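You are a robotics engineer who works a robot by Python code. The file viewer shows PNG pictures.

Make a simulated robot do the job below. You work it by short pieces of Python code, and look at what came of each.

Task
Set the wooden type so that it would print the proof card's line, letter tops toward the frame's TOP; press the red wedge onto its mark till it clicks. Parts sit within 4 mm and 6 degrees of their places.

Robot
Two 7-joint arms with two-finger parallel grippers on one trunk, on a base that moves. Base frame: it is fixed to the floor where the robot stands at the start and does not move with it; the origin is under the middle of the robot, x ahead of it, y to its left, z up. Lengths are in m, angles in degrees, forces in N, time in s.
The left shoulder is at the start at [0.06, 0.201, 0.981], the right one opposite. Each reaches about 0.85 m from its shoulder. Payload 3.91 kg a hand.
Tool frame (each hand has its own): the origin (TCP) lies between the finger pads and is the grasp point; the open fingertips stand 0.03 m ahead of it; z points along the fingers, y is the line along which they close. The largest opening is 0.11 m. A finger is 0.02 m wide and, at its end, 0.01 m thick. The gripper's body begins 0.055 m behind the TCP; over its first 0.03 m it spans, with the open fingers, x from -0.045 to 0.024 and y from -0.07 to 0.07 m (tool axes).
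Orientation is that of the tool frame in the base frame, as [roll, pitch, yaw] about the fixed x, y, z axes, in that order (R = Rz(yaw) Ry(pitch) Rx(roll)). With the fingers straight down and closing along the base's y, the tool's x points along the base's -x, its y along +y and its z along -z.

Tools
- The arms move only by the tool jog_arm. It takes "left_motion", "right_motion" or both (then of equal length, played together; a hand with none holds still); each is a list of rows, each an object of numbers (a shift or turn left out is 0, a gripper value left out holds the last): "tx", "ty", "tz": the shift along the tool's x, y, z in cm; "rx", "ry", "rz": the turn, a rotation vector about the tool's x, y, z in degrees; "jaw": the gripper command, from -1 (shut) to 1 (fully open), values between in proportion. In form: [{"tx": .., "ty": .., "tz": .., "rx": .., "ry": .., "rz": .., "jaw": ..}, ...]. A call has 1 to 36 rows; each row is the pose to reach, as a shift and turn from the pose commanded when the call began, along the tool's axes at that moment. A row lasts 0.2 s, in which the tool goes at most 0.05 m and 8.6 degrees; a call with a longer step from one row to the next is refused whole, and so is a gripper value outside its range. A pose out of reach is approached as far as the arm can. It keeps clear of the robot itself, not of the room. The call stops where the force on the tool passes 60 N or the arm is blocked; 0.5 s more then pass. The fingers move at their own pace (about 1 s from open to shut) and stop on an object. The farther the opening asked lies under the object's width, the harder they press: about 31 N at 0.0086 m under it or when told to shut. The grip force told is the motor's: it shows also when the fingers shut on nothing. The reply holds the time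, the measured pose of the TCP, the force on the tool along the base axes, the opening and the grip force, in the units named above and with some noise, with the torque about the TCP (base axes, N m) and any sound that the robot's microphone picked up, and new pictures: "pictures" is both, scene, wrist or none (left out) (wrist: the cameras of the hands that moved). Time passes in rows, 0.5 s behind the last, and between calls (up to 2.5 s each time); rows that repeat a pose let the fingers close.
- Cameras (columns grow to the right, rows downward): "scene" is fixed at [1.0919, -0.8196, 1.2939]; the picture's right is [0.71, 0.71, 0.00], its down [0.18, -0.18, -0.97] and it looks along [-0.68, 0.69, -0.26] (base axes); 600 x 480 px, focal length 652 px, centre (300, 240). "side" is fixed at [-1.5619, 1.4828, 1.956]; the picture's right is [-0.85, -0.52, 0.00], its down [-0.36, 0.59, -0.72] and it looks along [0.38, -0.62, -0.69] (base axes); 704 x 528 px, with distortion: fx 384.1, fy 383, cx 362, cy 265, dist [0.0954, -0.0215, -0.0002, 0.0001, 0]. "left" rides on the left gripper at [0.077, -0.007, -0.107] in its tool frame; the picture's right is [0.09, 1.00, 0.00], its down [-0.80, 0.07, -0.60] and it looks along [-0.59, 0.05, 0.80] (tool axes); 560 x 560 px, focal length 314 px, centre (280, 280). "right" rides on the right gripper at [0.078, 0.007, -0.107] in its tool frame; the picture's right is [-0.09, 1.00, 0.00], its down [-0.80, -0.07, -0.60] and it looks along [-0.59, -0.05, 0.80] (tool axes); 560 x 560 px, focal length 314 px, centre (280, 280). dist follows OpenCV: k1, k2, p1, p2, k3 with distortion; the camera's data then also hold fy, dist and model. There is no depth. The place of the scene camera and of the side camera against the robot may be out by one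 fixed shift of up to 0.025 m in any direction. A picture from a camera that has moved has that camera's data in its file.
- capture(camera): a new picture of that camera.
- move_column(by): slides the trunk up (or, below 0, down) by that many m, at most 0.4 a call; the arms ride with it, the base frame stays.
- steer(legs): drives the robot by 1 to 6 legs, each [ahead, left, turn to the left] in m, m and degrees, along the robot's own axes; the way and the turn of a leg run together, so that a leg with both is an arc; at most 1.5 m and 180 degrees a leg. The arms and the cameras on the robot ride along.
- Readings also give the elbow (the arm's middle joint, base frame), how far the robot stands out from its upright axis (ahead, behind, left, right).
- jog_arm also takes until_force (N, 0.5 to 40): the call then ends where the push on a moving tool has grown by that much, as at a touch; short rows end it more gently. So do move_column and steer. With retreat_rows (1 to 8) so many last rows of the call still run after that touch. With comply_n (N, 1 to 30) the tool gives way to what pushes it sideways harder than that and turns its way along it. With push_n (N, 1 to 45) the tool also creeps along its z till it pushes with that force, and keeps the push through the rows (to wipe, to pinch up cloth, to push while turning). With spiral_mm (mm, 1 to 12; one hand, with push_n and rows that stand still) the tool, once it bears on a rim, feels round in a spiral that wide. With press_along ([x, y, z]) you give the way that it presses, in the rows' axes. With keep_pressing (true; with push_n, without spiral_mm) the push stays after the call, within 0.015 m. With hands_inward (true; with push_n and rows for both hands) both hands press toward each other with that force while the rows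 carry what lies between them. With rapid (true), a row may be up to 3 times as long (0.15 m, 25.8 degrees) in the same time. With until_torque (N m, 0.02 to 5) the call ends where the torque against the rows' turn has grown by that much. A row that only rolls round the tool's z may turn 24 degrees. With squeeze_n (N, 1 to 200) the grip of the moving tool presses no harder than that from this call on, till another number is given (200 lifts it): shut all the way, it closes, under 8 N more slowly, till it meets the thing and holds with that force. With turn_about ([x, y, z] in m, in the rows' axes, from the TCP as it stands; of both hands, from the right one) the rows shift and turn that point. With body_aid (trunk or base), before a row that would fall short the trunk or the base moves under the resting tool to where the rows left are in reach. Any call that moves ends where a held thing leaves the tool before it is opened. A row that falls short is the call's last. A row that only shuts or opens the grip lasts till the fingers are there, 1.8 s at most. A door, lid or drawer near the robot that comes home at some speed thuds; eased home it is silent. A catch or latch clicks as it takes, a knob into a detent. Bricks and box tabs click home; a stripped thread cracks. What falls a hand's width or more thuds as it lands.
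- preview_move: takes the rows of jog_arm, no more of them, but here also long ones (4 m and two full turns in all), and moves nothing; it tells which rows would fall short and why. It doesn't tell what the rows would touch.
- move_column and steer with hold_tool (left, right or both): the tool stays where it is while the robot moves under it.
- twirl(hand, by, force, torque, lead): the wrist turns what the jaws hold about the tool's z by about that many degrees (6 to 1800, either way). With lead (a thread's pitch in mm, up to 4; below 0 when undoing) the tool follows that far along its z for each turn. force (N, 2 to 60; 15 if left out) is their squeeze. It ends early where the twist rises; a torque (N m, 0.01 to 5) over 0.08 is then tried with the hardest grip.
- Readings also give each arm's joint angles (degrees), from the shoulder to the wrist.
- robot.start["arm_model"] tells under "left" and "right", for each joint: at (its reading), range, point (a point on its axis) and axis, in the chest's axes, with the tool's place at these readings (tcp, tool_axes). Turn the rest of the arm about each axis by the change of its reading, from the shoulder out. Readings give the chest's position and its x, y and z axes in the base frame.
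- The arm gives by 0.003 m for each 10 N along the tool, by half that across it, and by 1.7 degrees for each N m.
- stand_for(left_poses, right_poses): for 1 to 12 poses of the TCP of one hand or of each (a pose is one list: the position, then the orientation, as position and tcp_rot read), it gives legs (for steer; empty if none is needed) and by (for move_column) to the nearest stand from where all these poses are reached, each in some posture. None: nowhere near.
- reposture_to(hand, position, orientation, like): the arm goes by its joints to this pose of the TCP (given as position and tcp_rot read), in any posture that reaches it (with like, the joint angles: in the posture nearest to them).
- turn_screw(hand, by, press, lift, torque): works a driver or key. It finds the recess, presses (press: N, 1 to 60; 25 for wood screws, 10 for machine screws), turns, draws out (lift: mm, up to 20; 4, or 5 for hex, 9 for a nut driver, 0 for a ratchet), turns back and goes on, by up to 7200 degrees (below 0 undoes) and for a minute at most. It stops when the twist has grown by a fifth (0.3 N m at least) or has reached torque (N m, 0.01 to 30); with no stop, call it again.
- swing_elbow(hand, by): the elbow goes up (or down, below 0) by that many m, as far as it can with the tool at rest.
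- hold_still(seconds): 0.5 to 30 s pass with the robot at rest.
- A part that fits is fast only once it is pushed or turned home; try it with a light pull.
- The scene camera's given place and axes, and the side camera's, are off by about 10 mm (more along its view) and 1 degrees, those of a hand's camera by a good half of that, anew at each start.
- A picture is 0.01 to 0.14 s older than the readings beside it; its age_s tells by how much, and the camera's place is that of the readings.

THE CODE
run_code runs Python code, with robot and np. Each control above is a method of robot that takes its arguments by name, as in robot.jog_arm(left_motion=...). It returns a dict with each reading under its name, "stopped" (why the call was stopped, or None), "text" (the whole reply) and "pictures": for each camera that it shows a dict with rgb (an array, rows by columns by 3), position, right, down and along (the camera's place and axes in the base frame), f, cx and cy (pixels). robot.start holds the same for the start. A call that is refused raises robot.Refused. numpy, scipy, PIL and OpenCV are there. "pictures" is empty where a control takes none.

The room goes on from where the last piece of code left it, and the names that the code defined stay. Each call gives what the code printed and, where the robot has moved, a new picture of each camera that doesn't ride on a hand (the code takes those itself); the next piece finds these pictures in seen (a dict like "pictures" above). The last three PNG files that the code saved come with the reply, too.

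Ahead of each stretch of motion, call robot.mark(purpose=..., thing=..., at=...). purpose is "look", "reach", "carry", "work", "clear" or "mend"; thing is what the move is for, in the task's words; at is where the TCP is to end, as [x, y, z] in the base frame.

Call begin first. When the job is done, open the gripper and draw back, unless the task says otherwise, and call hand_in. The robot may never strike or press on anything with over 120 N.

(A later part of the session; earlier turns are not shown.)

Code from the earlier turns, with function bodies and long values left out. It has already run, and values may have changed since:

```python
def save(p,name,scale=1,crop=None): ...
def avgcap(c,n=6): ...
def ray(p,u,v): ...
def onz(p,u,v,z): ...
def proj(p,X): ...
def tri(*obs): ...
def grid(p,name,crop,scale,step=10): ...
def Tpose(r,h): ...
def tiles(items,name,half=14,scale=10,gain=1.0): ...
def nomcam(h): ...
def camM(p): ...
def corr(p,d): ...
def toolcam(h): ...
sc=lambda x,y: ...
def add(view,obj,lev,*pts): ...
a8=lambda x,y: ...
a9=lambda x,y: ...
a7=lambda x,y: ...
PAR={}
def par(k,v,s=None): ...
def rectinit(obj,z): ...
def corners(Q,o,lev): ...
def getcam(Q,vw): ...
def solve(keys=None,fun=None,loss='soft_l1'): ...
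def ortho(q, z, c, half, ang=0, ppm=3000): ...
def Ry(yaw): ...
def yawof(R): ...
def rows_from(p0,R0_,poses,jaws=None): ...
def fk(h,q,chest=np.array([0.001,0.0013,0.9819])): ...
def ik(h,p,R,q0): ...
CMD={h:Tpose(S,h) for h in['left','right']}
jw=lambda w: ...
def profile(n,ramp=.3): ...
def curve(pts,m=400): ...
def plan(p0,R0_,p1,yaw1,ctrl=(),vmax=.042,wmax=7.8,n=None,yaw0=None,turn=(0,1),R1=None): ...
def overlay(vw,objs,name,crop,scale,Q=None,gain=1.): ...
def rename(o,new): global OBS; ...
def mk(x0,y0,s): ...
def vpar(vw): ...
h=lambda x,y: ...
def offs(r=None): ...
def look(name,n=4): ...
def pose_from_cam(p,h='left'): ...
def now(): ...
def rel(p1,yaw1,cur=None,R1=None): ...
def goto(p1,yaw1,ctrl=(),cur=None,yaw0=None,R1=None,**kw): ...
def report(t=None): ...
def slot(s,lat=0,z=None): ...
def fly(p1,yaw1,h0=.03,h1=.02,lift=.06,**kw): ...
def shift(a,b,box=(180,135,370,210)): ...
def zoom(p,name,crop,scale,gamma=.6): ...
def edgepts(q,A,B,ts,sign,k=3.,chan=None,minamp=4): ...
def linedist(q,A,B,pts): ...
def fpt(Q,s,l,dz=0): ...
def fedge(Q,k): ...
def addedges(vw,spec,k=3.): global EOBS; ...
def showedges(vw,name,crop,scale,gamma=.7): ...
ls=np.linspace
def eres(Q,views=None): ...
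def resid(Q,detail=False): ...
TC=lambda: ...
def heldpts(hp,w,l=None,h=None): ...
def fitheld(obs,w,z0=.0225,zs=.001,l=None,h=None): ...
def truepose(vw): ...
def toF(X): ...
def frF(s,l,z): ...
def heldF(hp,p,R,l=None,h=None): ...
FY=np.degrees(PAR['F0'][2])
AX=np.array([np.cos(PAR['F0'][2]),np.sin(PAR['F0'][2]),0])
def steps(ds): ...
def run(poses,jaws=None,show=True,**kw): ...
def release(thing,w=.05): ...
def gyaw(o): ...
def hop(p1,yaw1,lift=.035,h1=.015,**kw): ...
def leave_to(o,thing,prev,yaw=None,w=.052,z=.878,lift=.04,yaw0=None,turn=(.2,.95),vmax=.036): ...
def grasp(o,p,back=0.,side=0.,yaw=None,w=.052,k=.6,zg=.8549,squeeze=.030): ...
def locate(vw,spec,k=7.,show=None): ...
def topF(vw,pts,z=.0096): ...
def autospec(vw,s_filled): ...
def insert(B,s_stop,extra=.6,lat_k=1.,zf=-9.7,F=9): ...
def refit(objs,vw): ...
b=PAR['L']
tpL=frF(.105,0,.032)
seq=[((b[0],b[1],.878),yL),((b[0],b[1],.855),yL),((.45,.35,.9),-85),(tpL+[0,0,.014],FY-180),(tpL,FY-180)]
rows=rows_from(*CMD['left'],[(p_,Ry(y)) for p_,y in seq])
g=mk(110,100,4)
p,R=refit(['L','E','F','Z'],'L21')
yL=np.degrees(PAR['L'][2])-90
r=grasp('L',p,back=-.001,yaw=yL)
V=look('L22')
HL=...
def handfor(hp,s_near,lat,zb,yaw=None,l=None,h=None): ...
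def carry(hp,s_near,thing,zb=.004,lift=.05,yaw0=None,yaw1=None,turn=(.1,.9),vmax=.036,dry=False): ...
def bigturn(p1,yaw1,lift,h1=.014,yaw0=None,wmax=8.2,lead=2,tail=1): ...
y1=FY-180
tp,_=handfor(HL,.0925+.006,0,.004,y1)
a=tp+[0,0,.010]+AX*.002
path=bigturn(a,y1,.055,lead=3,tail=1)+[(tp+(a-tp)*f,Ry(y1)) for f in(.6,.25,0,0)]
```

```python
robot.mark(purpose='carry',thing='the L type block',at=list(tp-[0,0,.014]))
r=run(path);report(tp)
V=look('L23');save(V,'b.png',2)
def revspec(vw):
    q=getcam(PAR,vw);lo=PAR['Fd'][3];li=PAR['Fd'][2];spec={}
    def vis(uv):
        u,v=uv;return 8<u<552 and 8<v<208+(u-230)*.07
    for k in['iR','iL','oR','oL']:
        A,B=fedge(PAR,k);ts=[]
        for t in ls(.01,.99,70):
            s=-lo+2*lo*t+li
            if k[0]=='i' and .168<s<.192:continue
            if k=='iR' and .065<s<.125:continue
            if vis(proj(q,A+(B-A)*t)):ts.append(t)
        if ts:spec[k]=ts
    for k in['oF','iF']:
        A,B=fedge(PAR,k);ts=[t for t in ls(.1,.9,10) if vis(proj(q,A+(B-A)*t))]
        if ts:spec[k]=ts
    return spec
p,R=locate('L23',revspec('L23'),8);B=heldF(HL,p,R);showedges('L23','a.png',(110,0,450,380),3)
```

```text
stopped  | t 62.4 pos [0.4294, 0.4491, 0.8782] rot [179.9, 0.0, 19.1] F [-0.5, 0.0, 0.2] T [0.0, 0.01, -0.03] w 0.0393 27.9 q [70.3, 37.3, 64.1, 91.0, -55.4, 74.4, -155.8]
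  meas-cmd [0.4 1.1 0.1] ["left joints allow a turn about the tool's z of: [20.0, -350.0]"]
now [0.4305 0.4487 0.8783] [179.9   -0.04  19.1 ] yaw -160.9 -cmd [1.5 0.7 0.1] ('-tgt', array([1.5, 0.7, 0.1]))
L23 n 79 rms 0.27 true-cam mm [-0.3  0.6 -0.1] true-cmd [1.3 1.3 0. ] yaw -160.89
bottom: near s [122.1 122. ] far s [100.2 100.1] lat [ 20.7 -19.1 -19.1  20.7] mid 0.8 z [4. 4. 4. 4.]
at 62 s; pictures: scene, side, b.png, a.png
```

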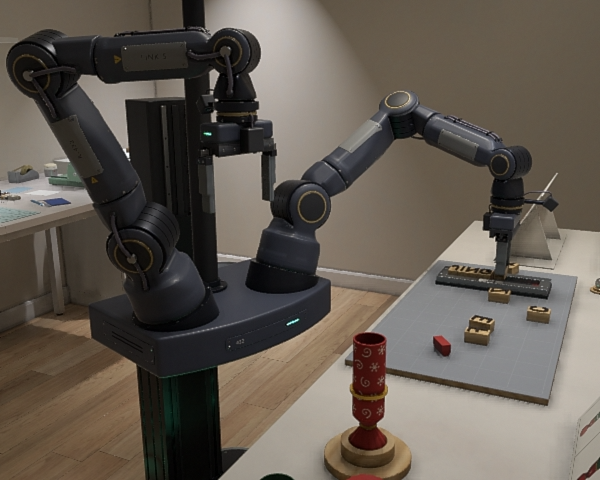

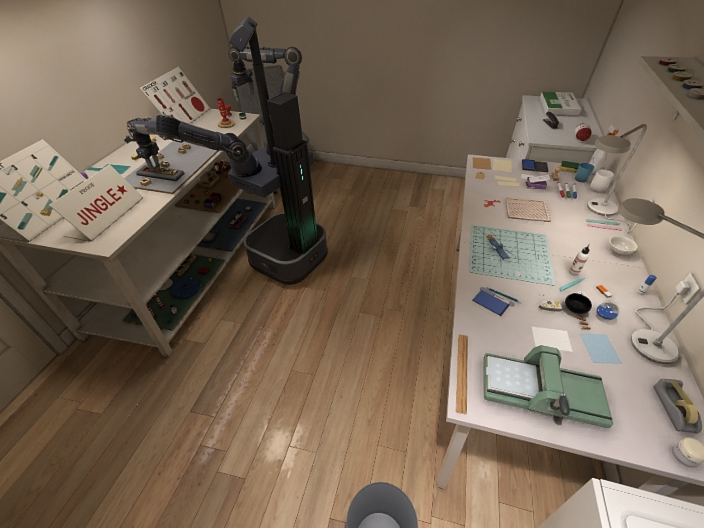

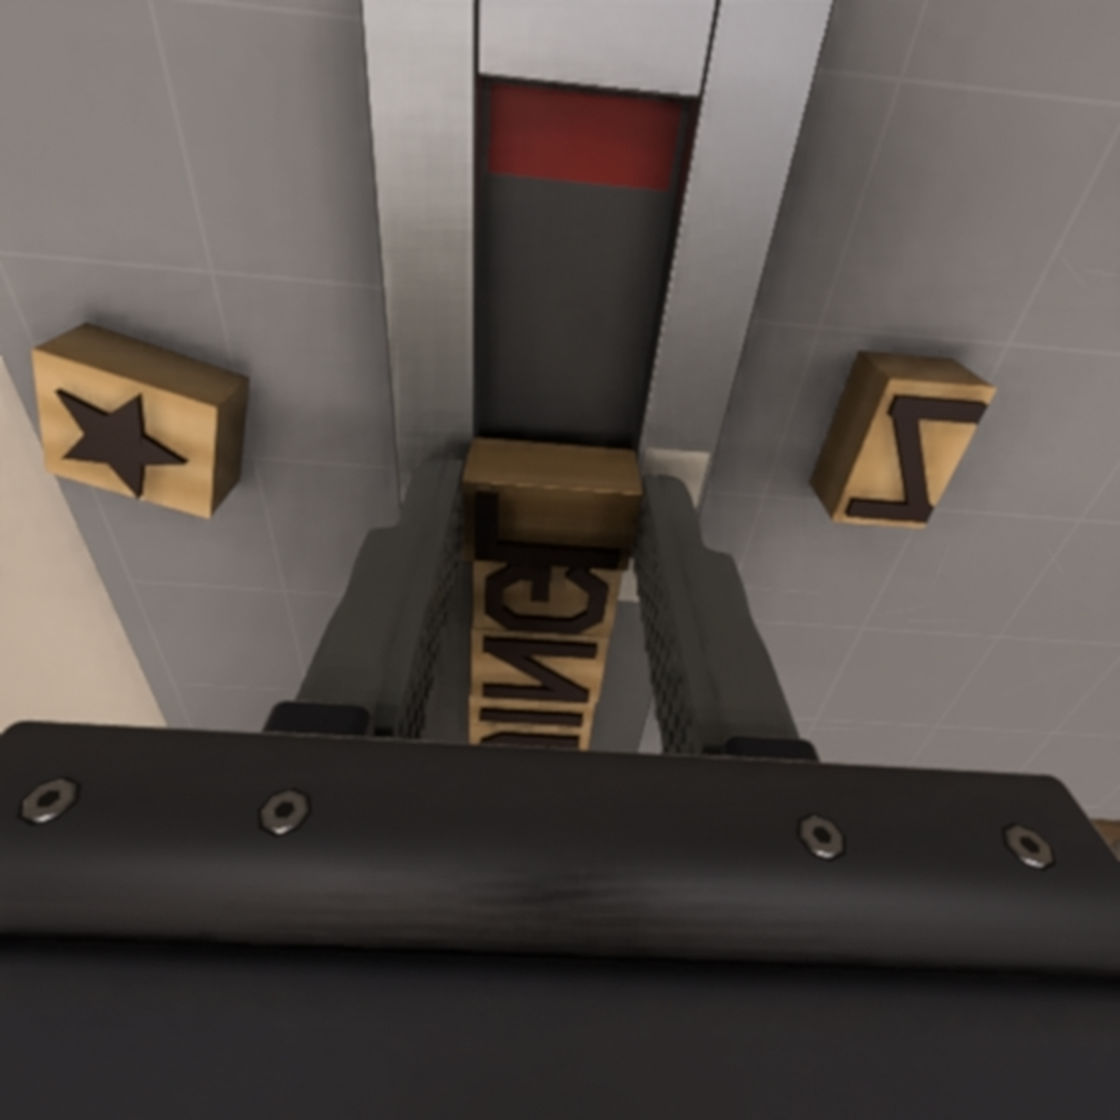

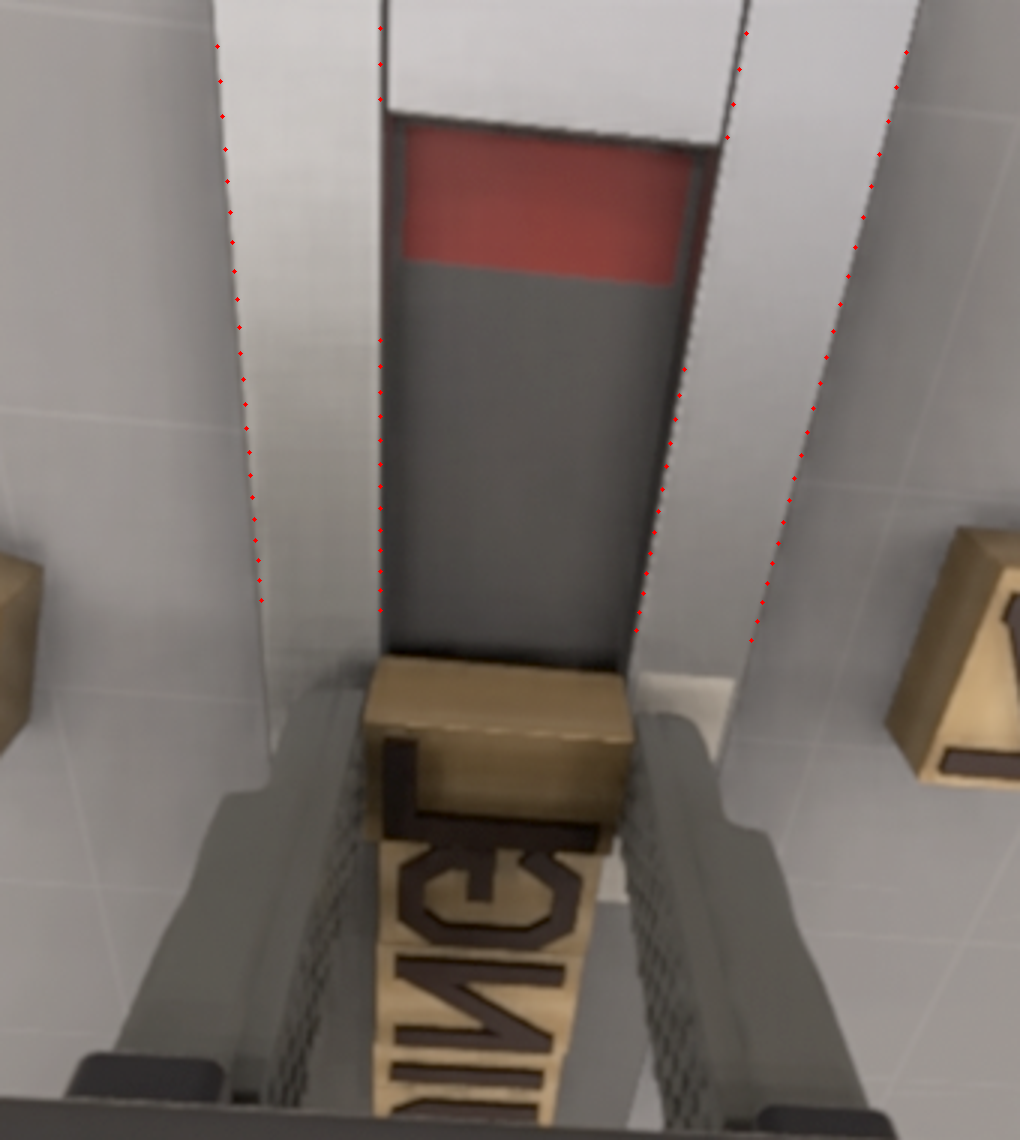

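```python
g=mk(110,0,3)
e=topF('L23',[g(379,943),g(588,955),g(375,1046),g(566,1056)]);print(e)
print('far wall',topF('L23',[g(388,112),g(720,146)],0),'mark',topF('L23',[g(406,125),g(695,154),g(403,259),g(672,288)],-.0096))
s_stop=e[:2,0].mean()+27.9;s0=np.sort(B[4:,0])[:2].mean();print('gap',s0-s_stop)
def insert(B,s_stop,extra=.6,lat_k=1.,zf=-9.7,F=9):
    s0=np.sort(B[4:,0])[:2].mean();l0=B[4:,1].mean();z0=B[4:,2].mean();ds=s_stop-extra-s0;dz=zf-.4-z0;dl=-l0*lat_k
    zs=[.1,.25,.42,.6,.75,.85,.92,.97,1,1];ss=[0,0,.05,.2,.42,.65,.85,.97,1,1]
    return run(steps([(ds*a,dl,dz*b) for a,b in zip(ss,zs)]),until_force=F)
assert 3<s0-s_stop<10
r=insert(B,s_stop,extra=.5,lat_k=.7,zf=-9.8)
V=look('L24');p,R=locate('L24',revspec('L24'),8);heldF(HL,p,R);showedges('L24','a.png',(110,0,450,380),3)
```

```text
[[ 64.6  19.8]
 [ 64.9 -21. ]
 [ 34.6  20.5]
 [ 34.8 -20.4]]
far wall [[192.8  20.2]
 [193.  -20.5]] mark [[191.7  18.9]
 [192.  -19.1]
 [176.8  19. ]
 [176.5 -19. ]]
gap 7.48983978856262
stopped  | t 64.6 pos [0.4239, 0.4461, 0.8638] rot [179.9, -0.2, 19.2] F [3.4, 1.2, -0.1] T [0.01, -0.06, -0.03] w 0.0393 27.9 q [71.3, 37.4, 63.6, 93.7, -56.2, 71.9, -154.8]
  meas-cmd [ 2.3  1.3 -0.1] ["left joints allow a turn about the tool's z of: [20.0, -350.0]"]
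L24 n 69 rms 0.27 true-cam mm [-0.5  1.2  0.2] true-cmd [2.9 1.4 0.6] yaw -160.93
bottom: near s [115.9 115.8] far s [94.  93.9] lat [ 19.6 -20.2 -20.2  19.7] mid -0.27 z [-9.5 -9.5 -9.7 -9.7]
at 65 s; pictures: scene, side, a.png
```

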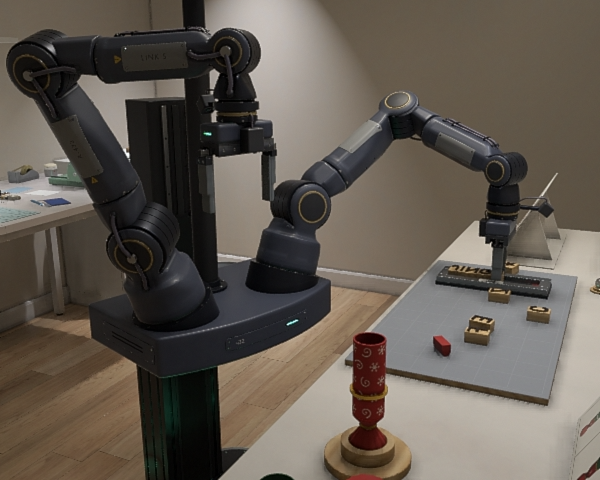

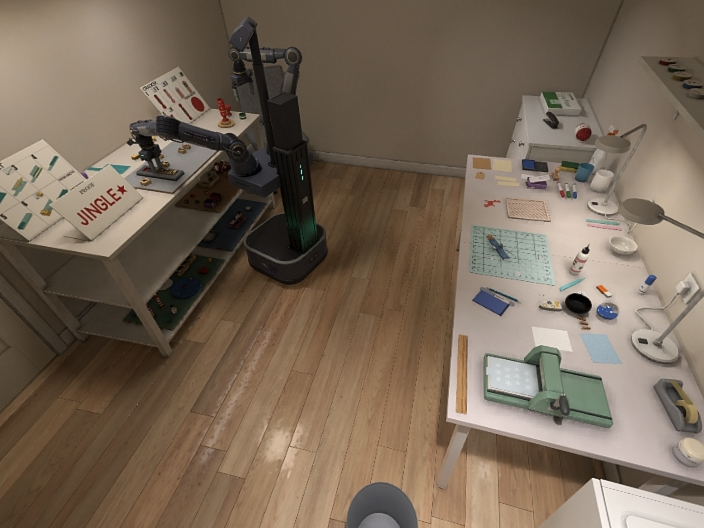

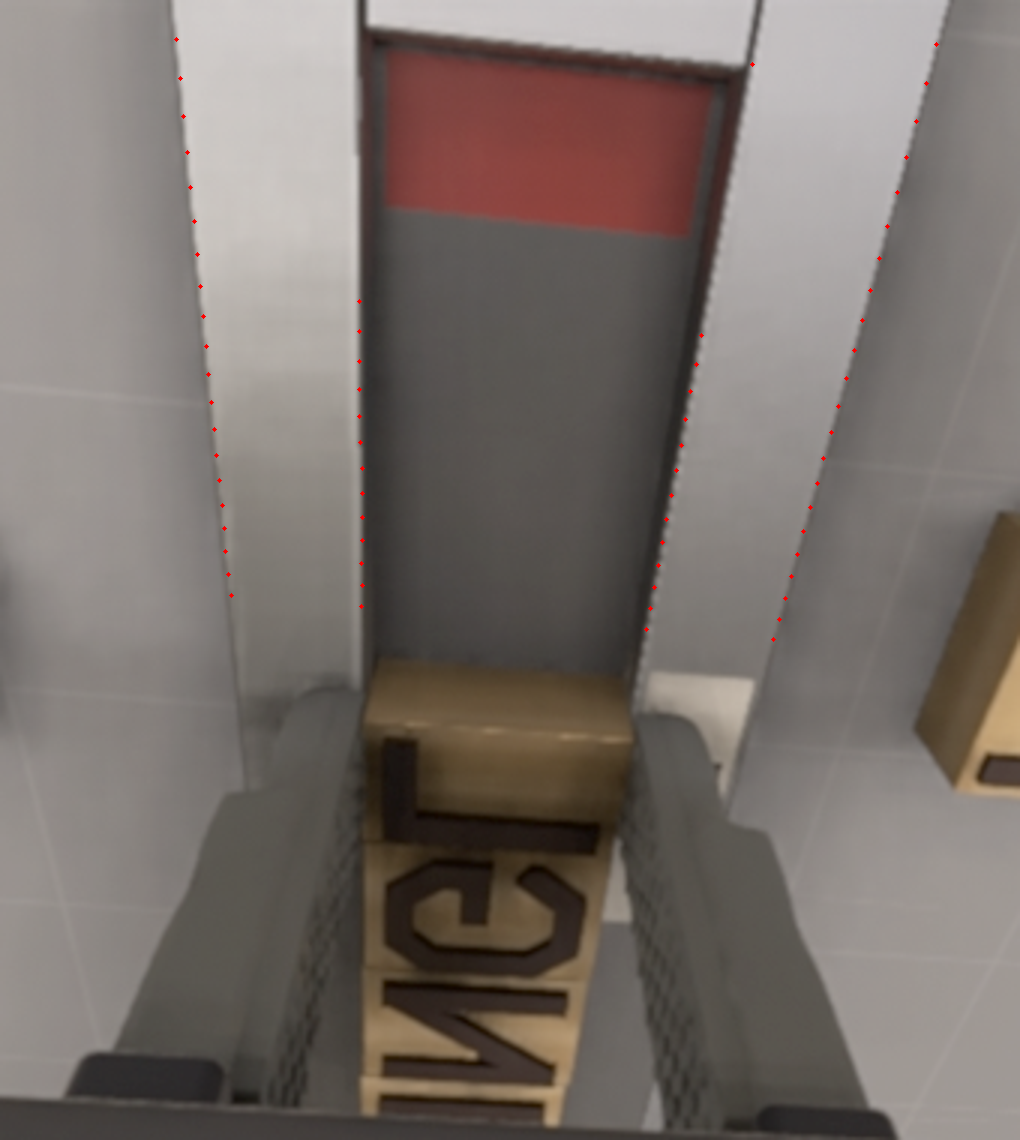

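```python
b=PAR['E'];yE=gyaw('E');print(yE)
CMD['left']=(CMD['left'][0]+[.0007,.0007,0],CMD['left'][1])
robot.mark(purpose='clear',thing='the L type block',at=list(CMD['left'][0]+[0,0,.03]))
path=bigturn([b[0],b[1],.878],yE,.048,h1=.015,yaw0=FY-180,lead=3,tail=1)
print(len(path),np.array([np.r_[p_,yawof(R_)] for p_,R_ in path]).round(3))
assert np.linalg.norm(np.diff([p_ for p_,_ in path],axis=0),axis=1).max()<.048
run([CMD['left']],[jw(.05)])
robot.mark(purpose='reach',thing='the E type block',at=[b[0],b[1],.855])
r=run(path,[jw(.05)]*len(path));report()
V=look('L25');overlay('L25',['E','F'],'a.png',(110,100,420,330),4,gain=1.4);save(V,'b.png',2)
```

```text
-80.6886270173073
16 [[   0.422    0.446    0.867 -160.873]
 [   0.422    0.445    0.874 -160.873]
 [   0.423    0.444    0.888 -160.873]
 [   0.429    0.43     0.902 -158.227]
 [   0.438    0.407    0.906 -152.854]
 [   0.448    0.384    0.907 -144.836]
 [   0.458    0.36     0.907 -136.817]
 [   0.468    0.337    0.906 -128.799]
 [   0.477    0.313    0.904 -120.781]
 [   0.487    0.29     0.901 -112.762]
 [   0.497    0.267    0.898 -104.744]
 [   0.506    0.244    0.895  -96.725]
 [   0.514    0.225    0.89   -88.707]
 [   0.52     0.212    0.886  -83.335]
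 [   0.522    0.207    0.881  -80.689]
 [   0.522    0.207    0.878  -80.689]]
stopped  | t 65.5 pos [0.4203, 0.4447, 0.8643] rot [179.8, -0.2, 19.2] F [0.8, 0.5, 0.1] T [0.0, 0.02, -0.01] w 0.0503 0.0 q [71.6, 37.2, 63.7, 94.1, -56.1, 71.8, -154.8]
  meas-cmd [-2.  -0.8  0.4] ["left joints allow a turn about the tool's z of: [20.0, -350.0]"]
stopped  | t 69.0 pos [0.5198, 0.2077, 0.8776] rot [179.8, 0.1, 99.3] F [-0.1, 0.2, 0.0] T [0.01, -0.03, -0.01] w 0.0503 0.0 q [24.8, 44.0, 45.0, 87.5, -52.2, 73.0, -45.7]
  meas-cmd [-2.1  0.7 -0.4] ["left joints allow a turn about the tool's z of: [130.0, -290.0]"]
now [0.5203 0.2058 0.8787] [179.87  -0.03  99.23] yaw -80.77 -cmd [-1.6 -1.1  0.7]
at 69 s; pictures: scene, side, a.png, b.png
```

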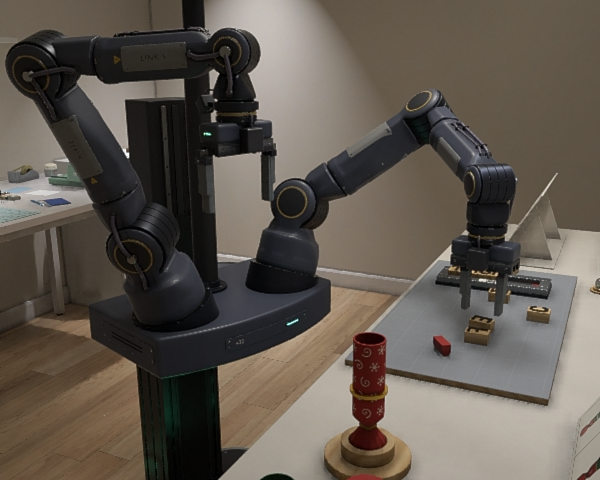

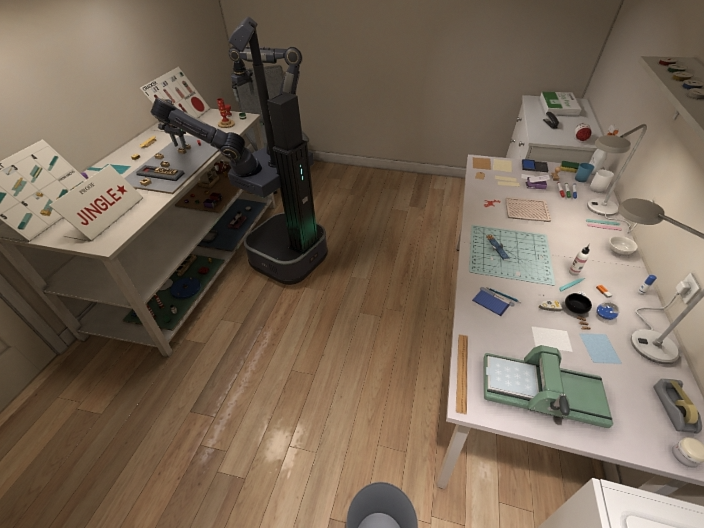

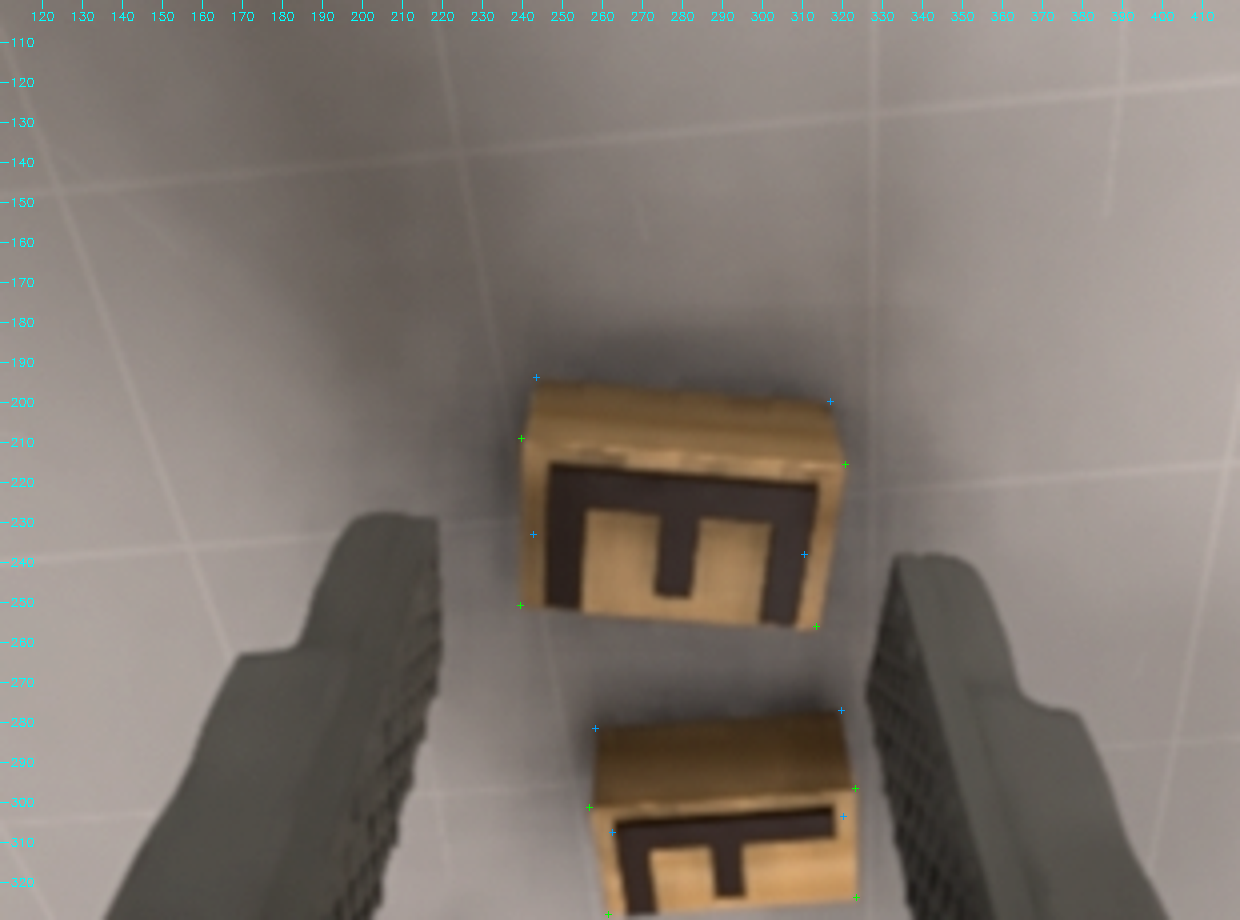

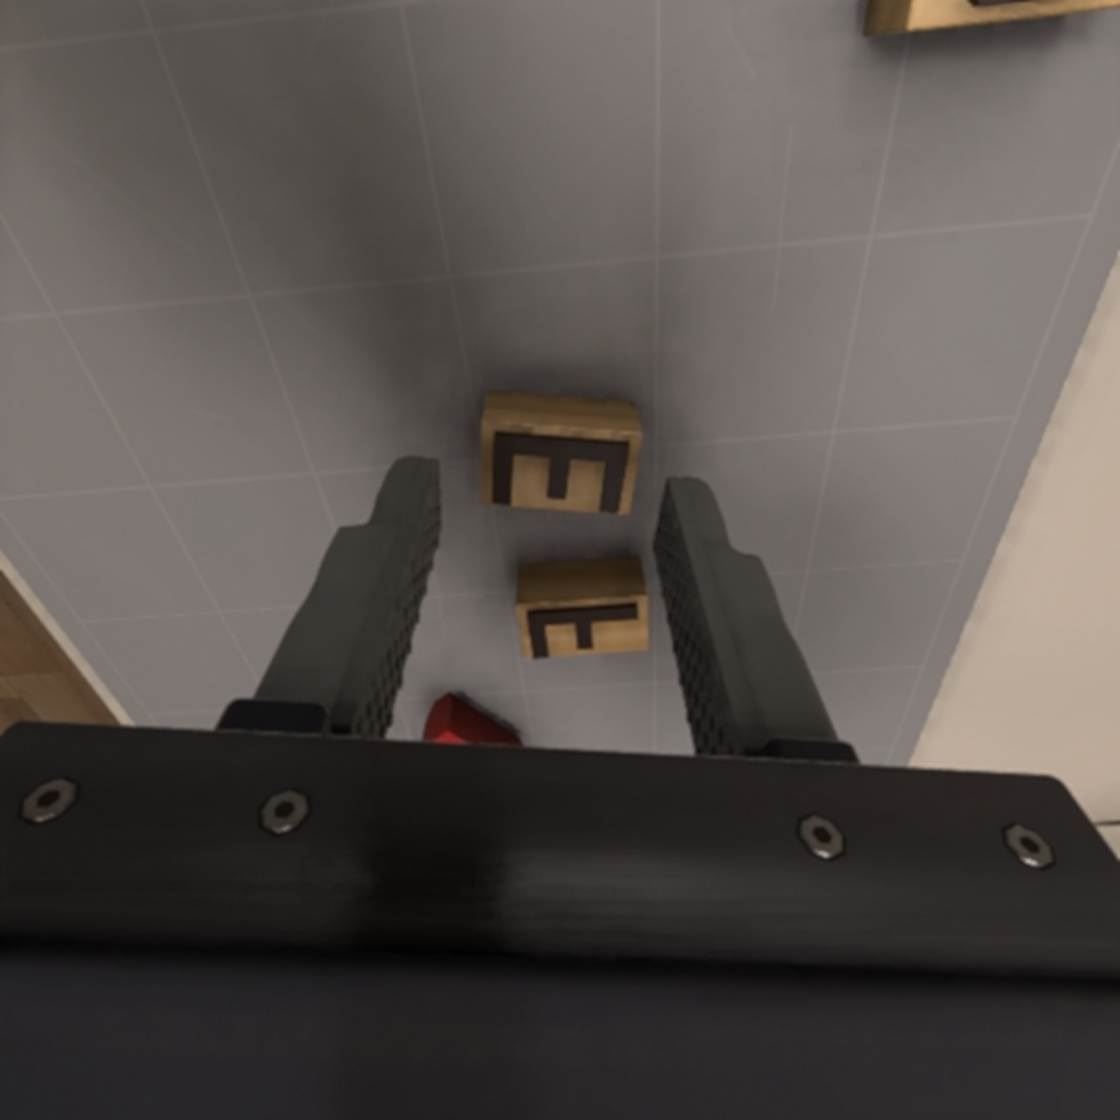

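```python
g=mk(110,100,4)
add('L25','E','t',g(521,441),g(845,467),g(819,631),g(521,607));add('L25','E','b',g(535,379),g(830,403))
add('L25','F','t',g(591,808),g(856,790),g(859,900),g(608,918));add('L25','F','b',g(596,729),g(840,712))
p,R=refit(['E','F'],'L25')
r=grasp('E',p,back=.0005,w=.05,k=.5,zg=.8546)
V=look('L26');zoom(V,'a.png',(200,190,350,300),8)
```

```text
{'E': array([0.5219, 0.2069, 9.3241, 0.0238]), 'F': array([ 0.5428,  0.1554, 19.4077,  0.0228])} []
true [0.5201 0.206  0.8783] true-cmd [-1.8 -1.   0.3] yaw -80.78
stopped  | t 70.9 pos [0.5214, 0.2054, 0.854] rot [179.8, 0.1, 99.3] F [0.2, -0.5, 0.0] T [-0.01, 0.0, -0.02] w 0.0392 28.1 q [24.6, 46.2, 43.3, 88.1, -53.8, 70.3, -44.9]
  meas-cmd [-1.4 -1.5 -0.4] ["left joints allow a turn about the tool's z of: [130.0, -290.0]"]
read-tgt [-0.5 -1.  -0.6]
now [0.5224 0.2048 0.8537] [179.82  -0.13  99.22] yaw -80.78 -cmd [-0.4 -2.1 -0.7] ('-tgt', array([ 0.5, -1.6, -0.9]))
at 71 s; pictures: scene, side, a.png
```

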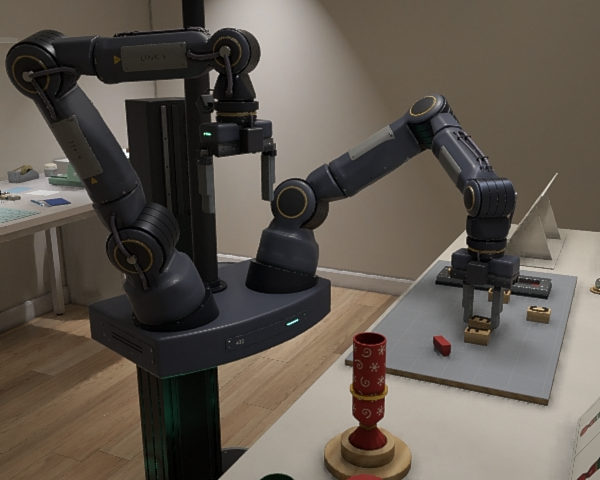

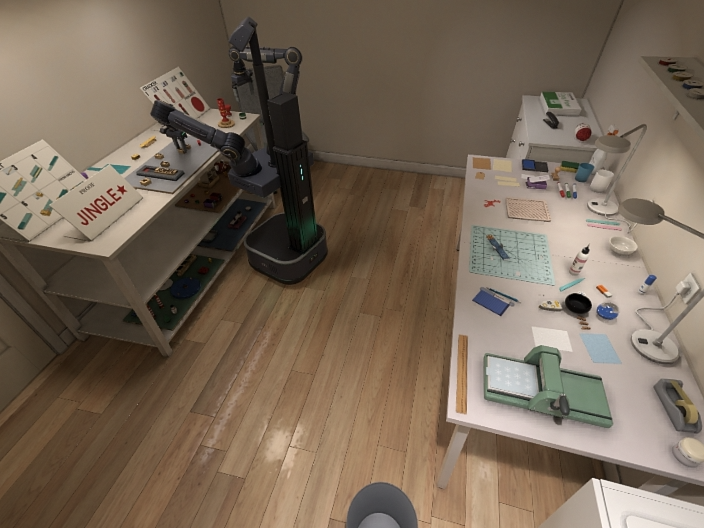

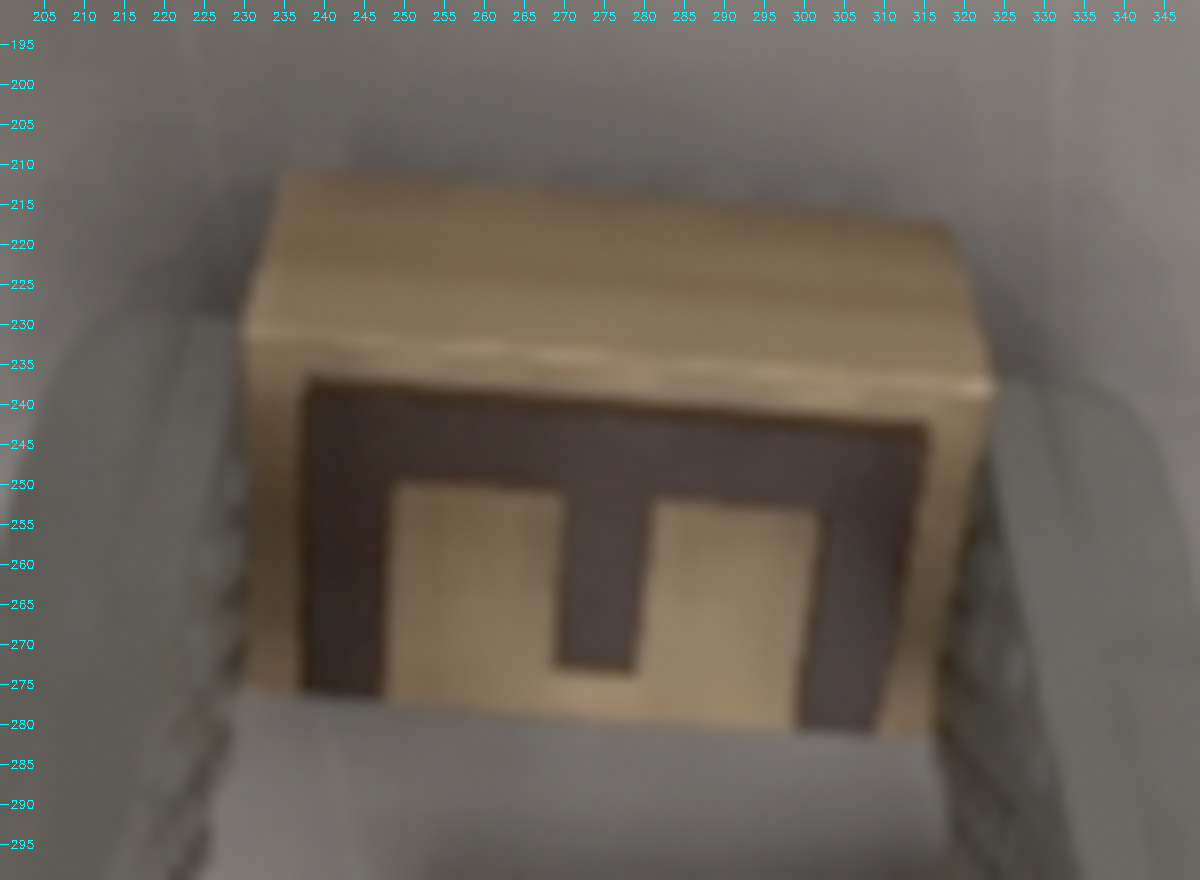

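```python
HE=fitheld({0:(229.6,230.5),1:(323.8,237.5),2:(315.5,281.7),3:(230.3,276),4:(235,210.5),5:(318,217)},PAR['E'][3],z0=.0215)
CMD['left']=(CMD['left'][0]-[.0005,.0005,0],CMD['left'][1])
tp,_=handfor(HE,.115+.006,0,.004);a=tp+[0,0,.010]+AX*.002
path=bigturn(a,FY,.055,lead=3,tail=1)+[(tp+(a-tp)*f,Ry(FY)) for f in(.6,.25,0,0)]
assert np.linalg.norm(np.diff([p_ for p_,_ in path],axis=0),axis=1).max()<.048
robot.mark(purpose='carry',thing='the E type block',at=list(tp-[0,0,.014]))
r=run(path);report(tp)
V=look('L27');save(V,'b.png',2)
p,R=locate('L27',autospec('L27',.115),8);B=heldF(HE,p,R);showedges('L27','a.png',(110,0,450,380),3)
```

```text
held mm [ 2.34 -0.06 21.21] deg [ 0.27  0.   -0.12] w 23.81 res [ 0.2  0.  -0.2 -0.2 -0.4 -0.1 -0.   0.1 -0.2  0.2  0.7  0.1]
stopped  | t 75.6 pos [0.4503, 0.4566, 0.8746] rot [179.9, 0.2, -161.1] F [-0.7, 0.0, -0.6] T [0.05, 0.04, -0.04] w 0.0392 27.7 q [47.5, 29.0, 28.4, 86.1, -35.9, 64.0, 10.9]
  meas-cmd [-0.7  0.8 -1.3] ["left joints allow a turn about the tool's z of: [200.0, -230.0]"]
now [0.4502 0.4579 0.8751] [ 179.87   -0.01 -161.19] yaw 18.81 -cmd [-0.8  2.1 -0.8] ('-tgt', array([-0.8,  2.1, -0.8]))
L27 n 50 rms 0.11 true-cam mm [ 0.3 -1.  -0.7] true-cmd [-0.4  1.2 -1.5] yaw 18.83
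bottom: near s [120.9 121. ] far s [144.7 144.8] lat [-18.6  21.3  21.2 -18.6] mid 1.33 z [2.6 2.5 2.5 2.6]
at 76 s; pictures: scene, side, b.png, a.png
```

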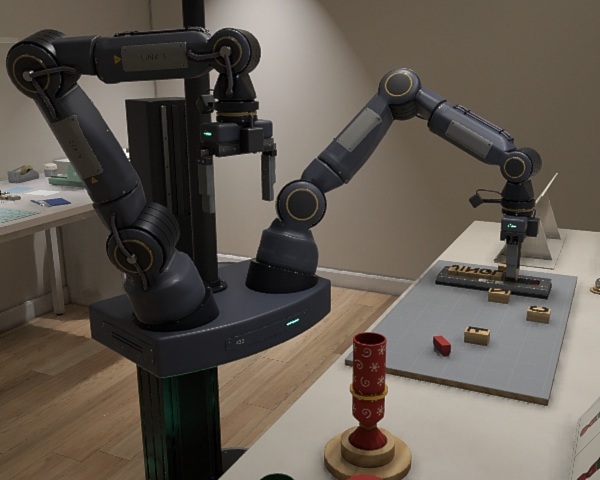

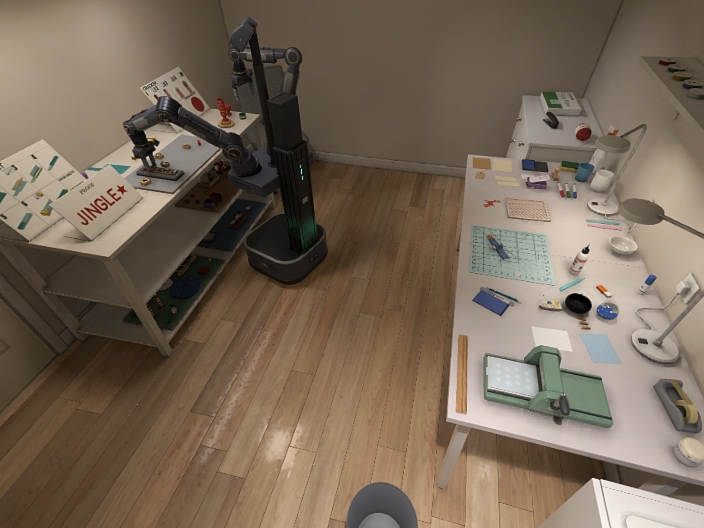

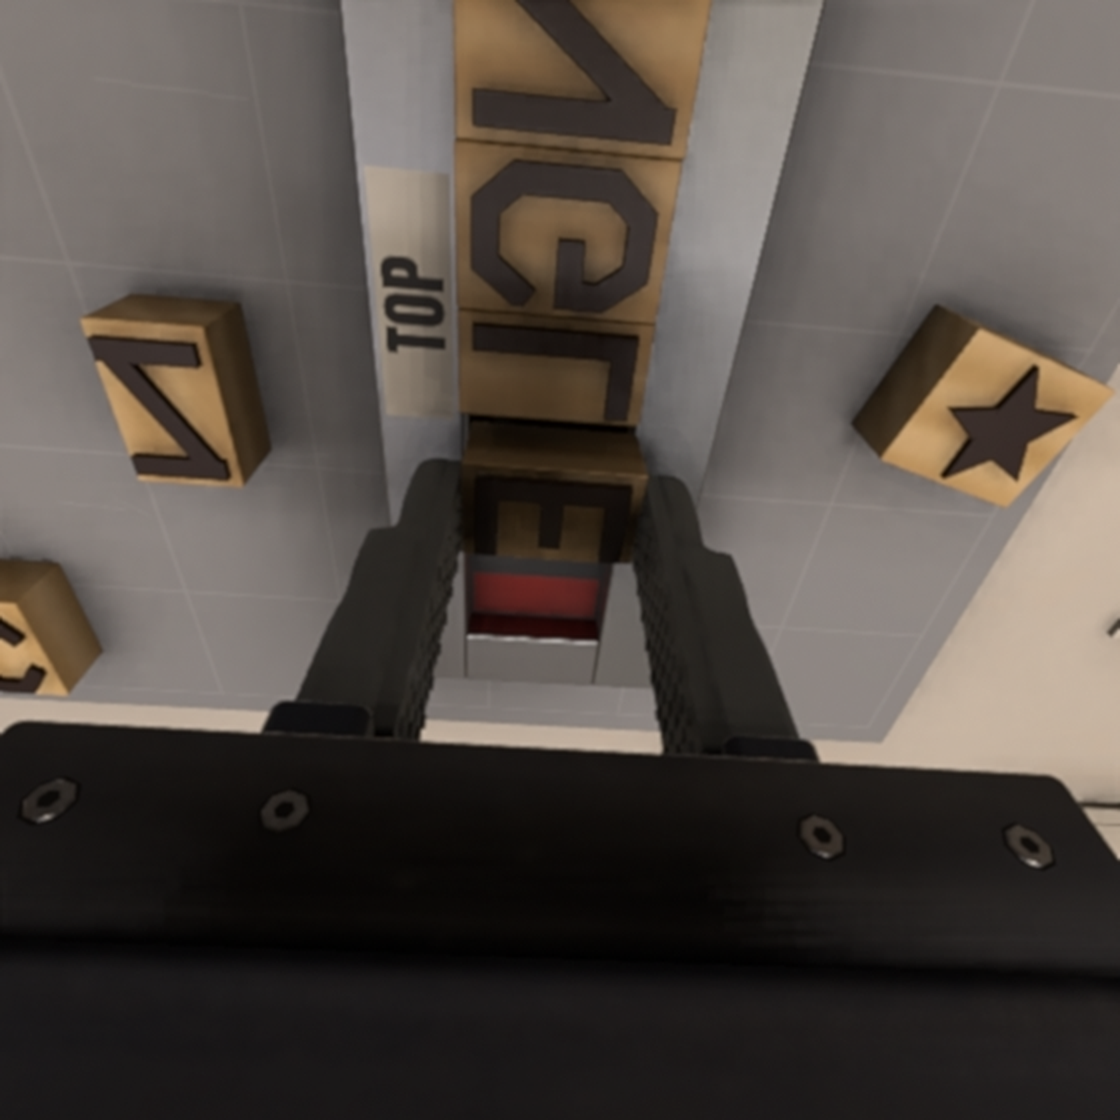

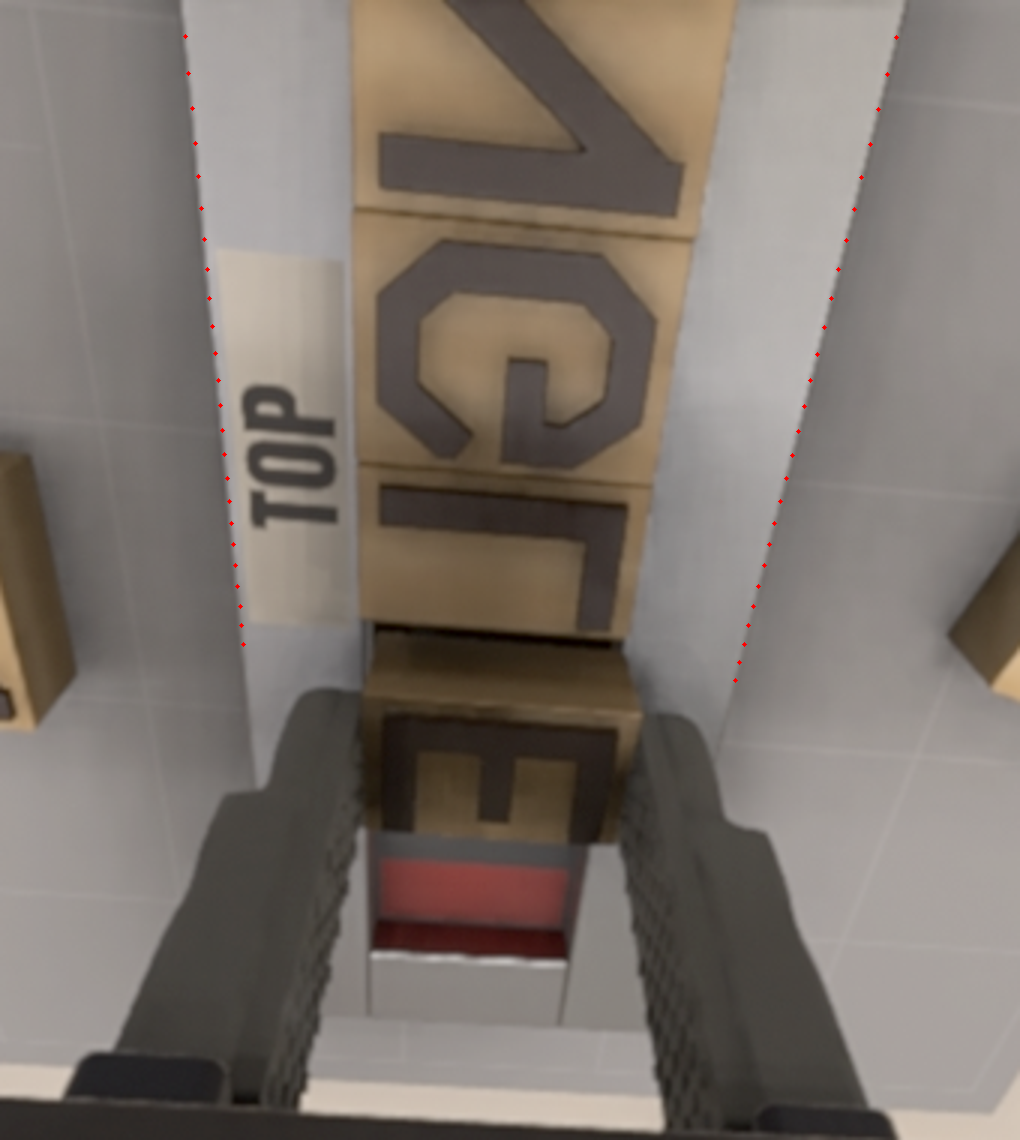

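```python
g=mk(110,0,3)
e=topF('L27',[g(354,207),g(696,238),g(359,463),g(656,486),g(362,619),g(630,639)]);print(e)
print('far wall',topF('L27',[g(371,951),g(567,960)],0),'outer',topF('L27',[g(368,1016),g(558,1025)],0),'mark',topF('L27',[g(380,858),g(569,868)],-.0096))
s_stop=e[-2:,0].mean();s0=np.sort(B[4:,0])[:2].mean();print('gap',s0-s_stop)
assert 3<s0-s_stop<10
def insert(B,s_stop,extra=.6,lat_k=1.,zf=-9.7,F=9,zs=None,ss=None):
    s0=np.sort(B[4:,0])[:2].mean();l0=B[4:,1].mean();z0=B[4:,2].mean();ds=s_stop-extra-s0;dz=zf-.4-z0;dl=-l0*lat_k
    zs=zs or [.1,.25,.42,.6,.75,.85,.92,.97,1,1];ss=ss or [0,0,.05,.2,.42,.65,.85,.97,1,1]
    return run(steps([(ds*a,dl,dz*b) for a,b in zip(ss,zs)]),until_force=F)
r=insert(B,s_stop,extra=.4,lat_k=.85,zf=-9.7,zs=[.02,.1,.22,.4,.6,.75,.85,.92,.97,1,1],ss=[0,0,0,.05,.2,.42,.65,.85,.97,1,1])
V=look('L28');p,R=locate('L28',autospec('L28',.115),8);heldF(HE,p,R);showedges('L28','a.png',(110,0,450,380),3)
```

```text
[[ 64.9 -20.1]
 [ 64.7  19.7]
 [ 93.4 -19.9]
 [ 93.1  20. ]
 [115.5 -19.8]
 [115.5  20. ]]
far wall [[191.9 -20.1]
 [191.3  20. ]] outer [[211.3 -20.8]
 [210.9  20.4]] mark [[175.3 -19.3]
 [174.8  19. ]]
gap 5.473118649712262
stopped  | t 78.0 pos [0.4456, 0.4536, 0.8632] rot [179.9, 0.2, -161.1] F [-0.2, -0.8, 0.3] T [0.01, -0.03, -0.01] w 0.0392 27.9 q [47.7, 29.1, 27.9, 88.2, -36.3, 61.8, 11.6]
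  meas-cmd [-0.2  0.8 -0. ] ["left joints allow a turn about the tool's z of: [200.0, -230.0]"]
L28 n 48 rms 0.08 true-cam mm [ 0.1 -0.2  1.4] true-cmd [-1.2  0.5 -0.2] yaw 18.91
bottom: near s [114.2 114.3] far s [138.  138.1] lat [-20.1  19.8  19.7 -20.1] mid -0.19 z [-8.7 -8.9 -8.9 -8.7]
at 78 s; pictures: scene, side, a.png
```

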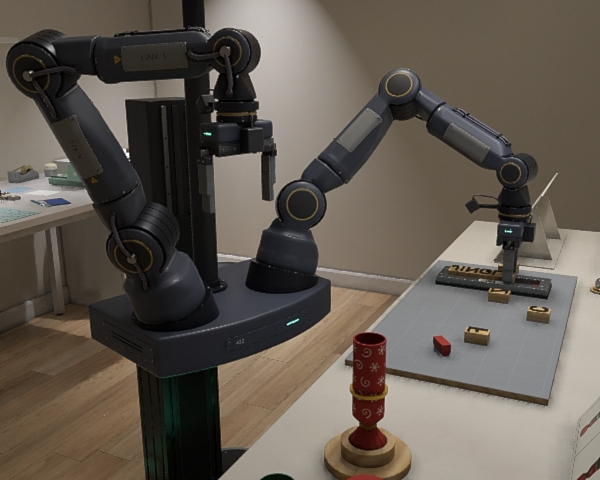

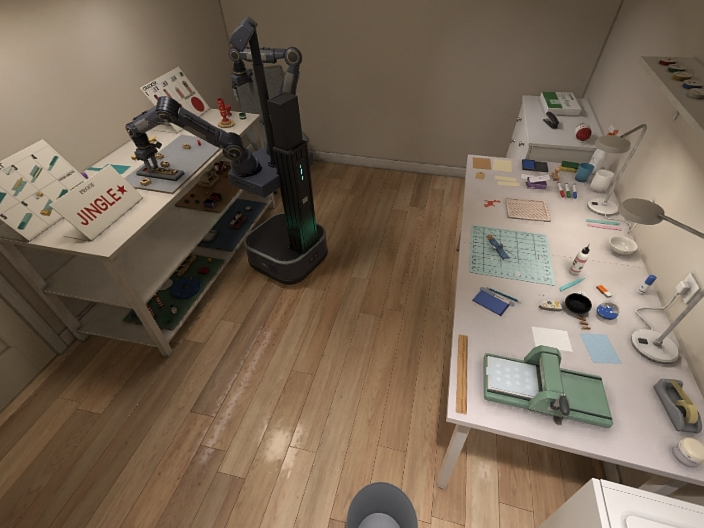

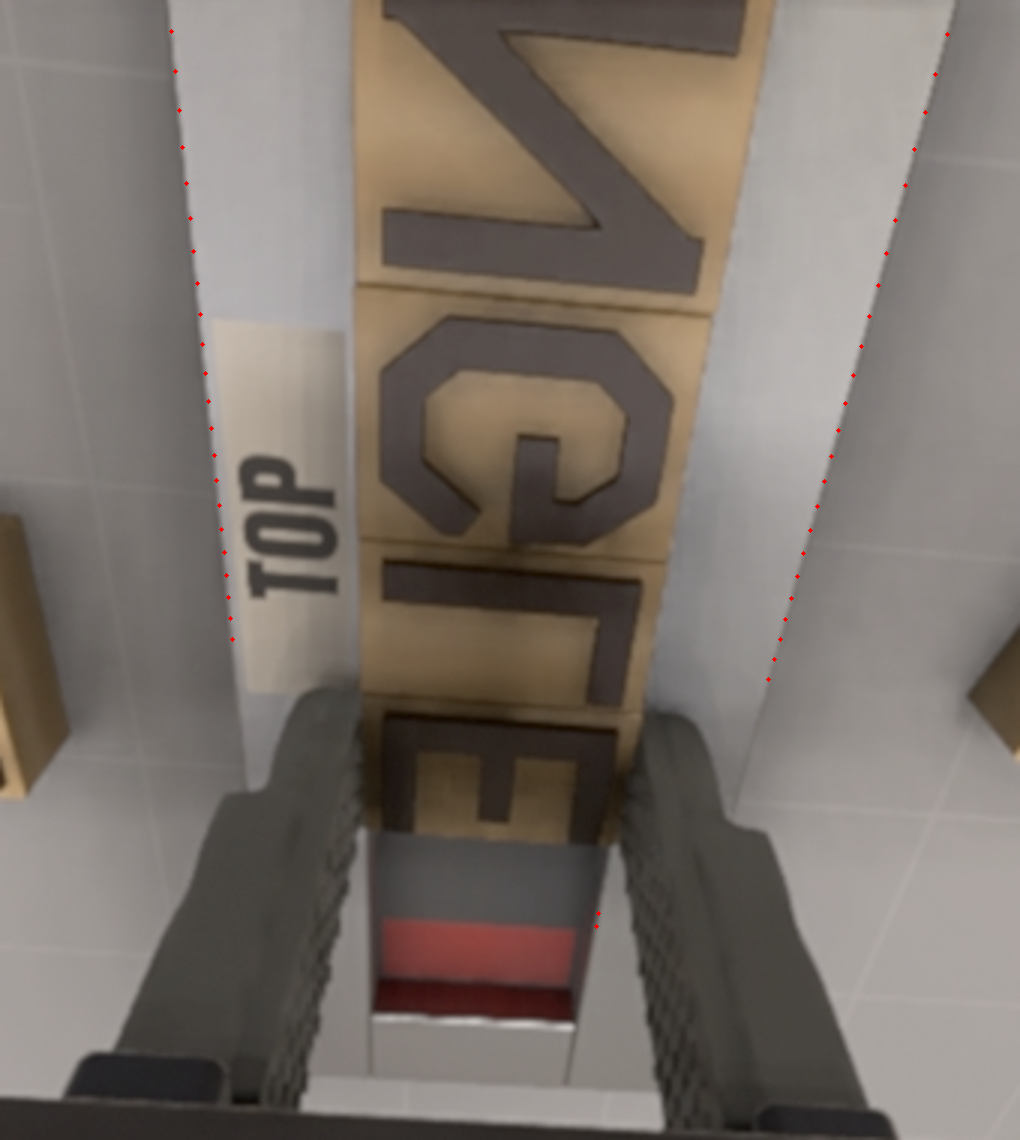

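```python
print(gyaw('*'))
r=leave_to('*','the star type block','the E type block',w=.05,lift=.04);report()
V=look('L29');overlay('L29',['*'],'a.png',(110,100,420,330),4,gain=1.4);save(V,'b.png',2)
```

```text
3.2144257142854826
stopped  | t 78.8 pos [0.4457, 0.4535, 0.8632] rot [179.9, 0.1, -161.1] F [0.5, -0.2, -0.2] T [-0.02, -0.01, -0.02] w 0.0503 0.0 q [47.7, 29.1, 27.9, 88.2, -36.3, 61.9, 11.6]
  meas-cmd [-0.1  0.7 -0. ] ["left joints allow a turn about the tool's z of: [200.0, -230.0]"]
stopped  | t 80.6 pos [0.3937, 0.5497, 0.8776] rot [179.9, 0.0, -176.7] F [0.2, -0.5, 0.8] T [0.02, 0.04, -0.03] w 0.0503 0.0 q [61.9, 27.4, 30.5, 82.0, -33.3, 65.0, -20.4]
  meas-cmd [-0.2  1.9 -0.4] ["left joints allow a turn about the tool's z of: [170.0, -210.0]"]
now [0.394  0.5494 0.8786] [ 179.75   -0.15 -176.86] yaw 3.14 -cmd [0.1 1.6 0.6]
at 81 s; pictures: scene, side, a.png, b.png
```

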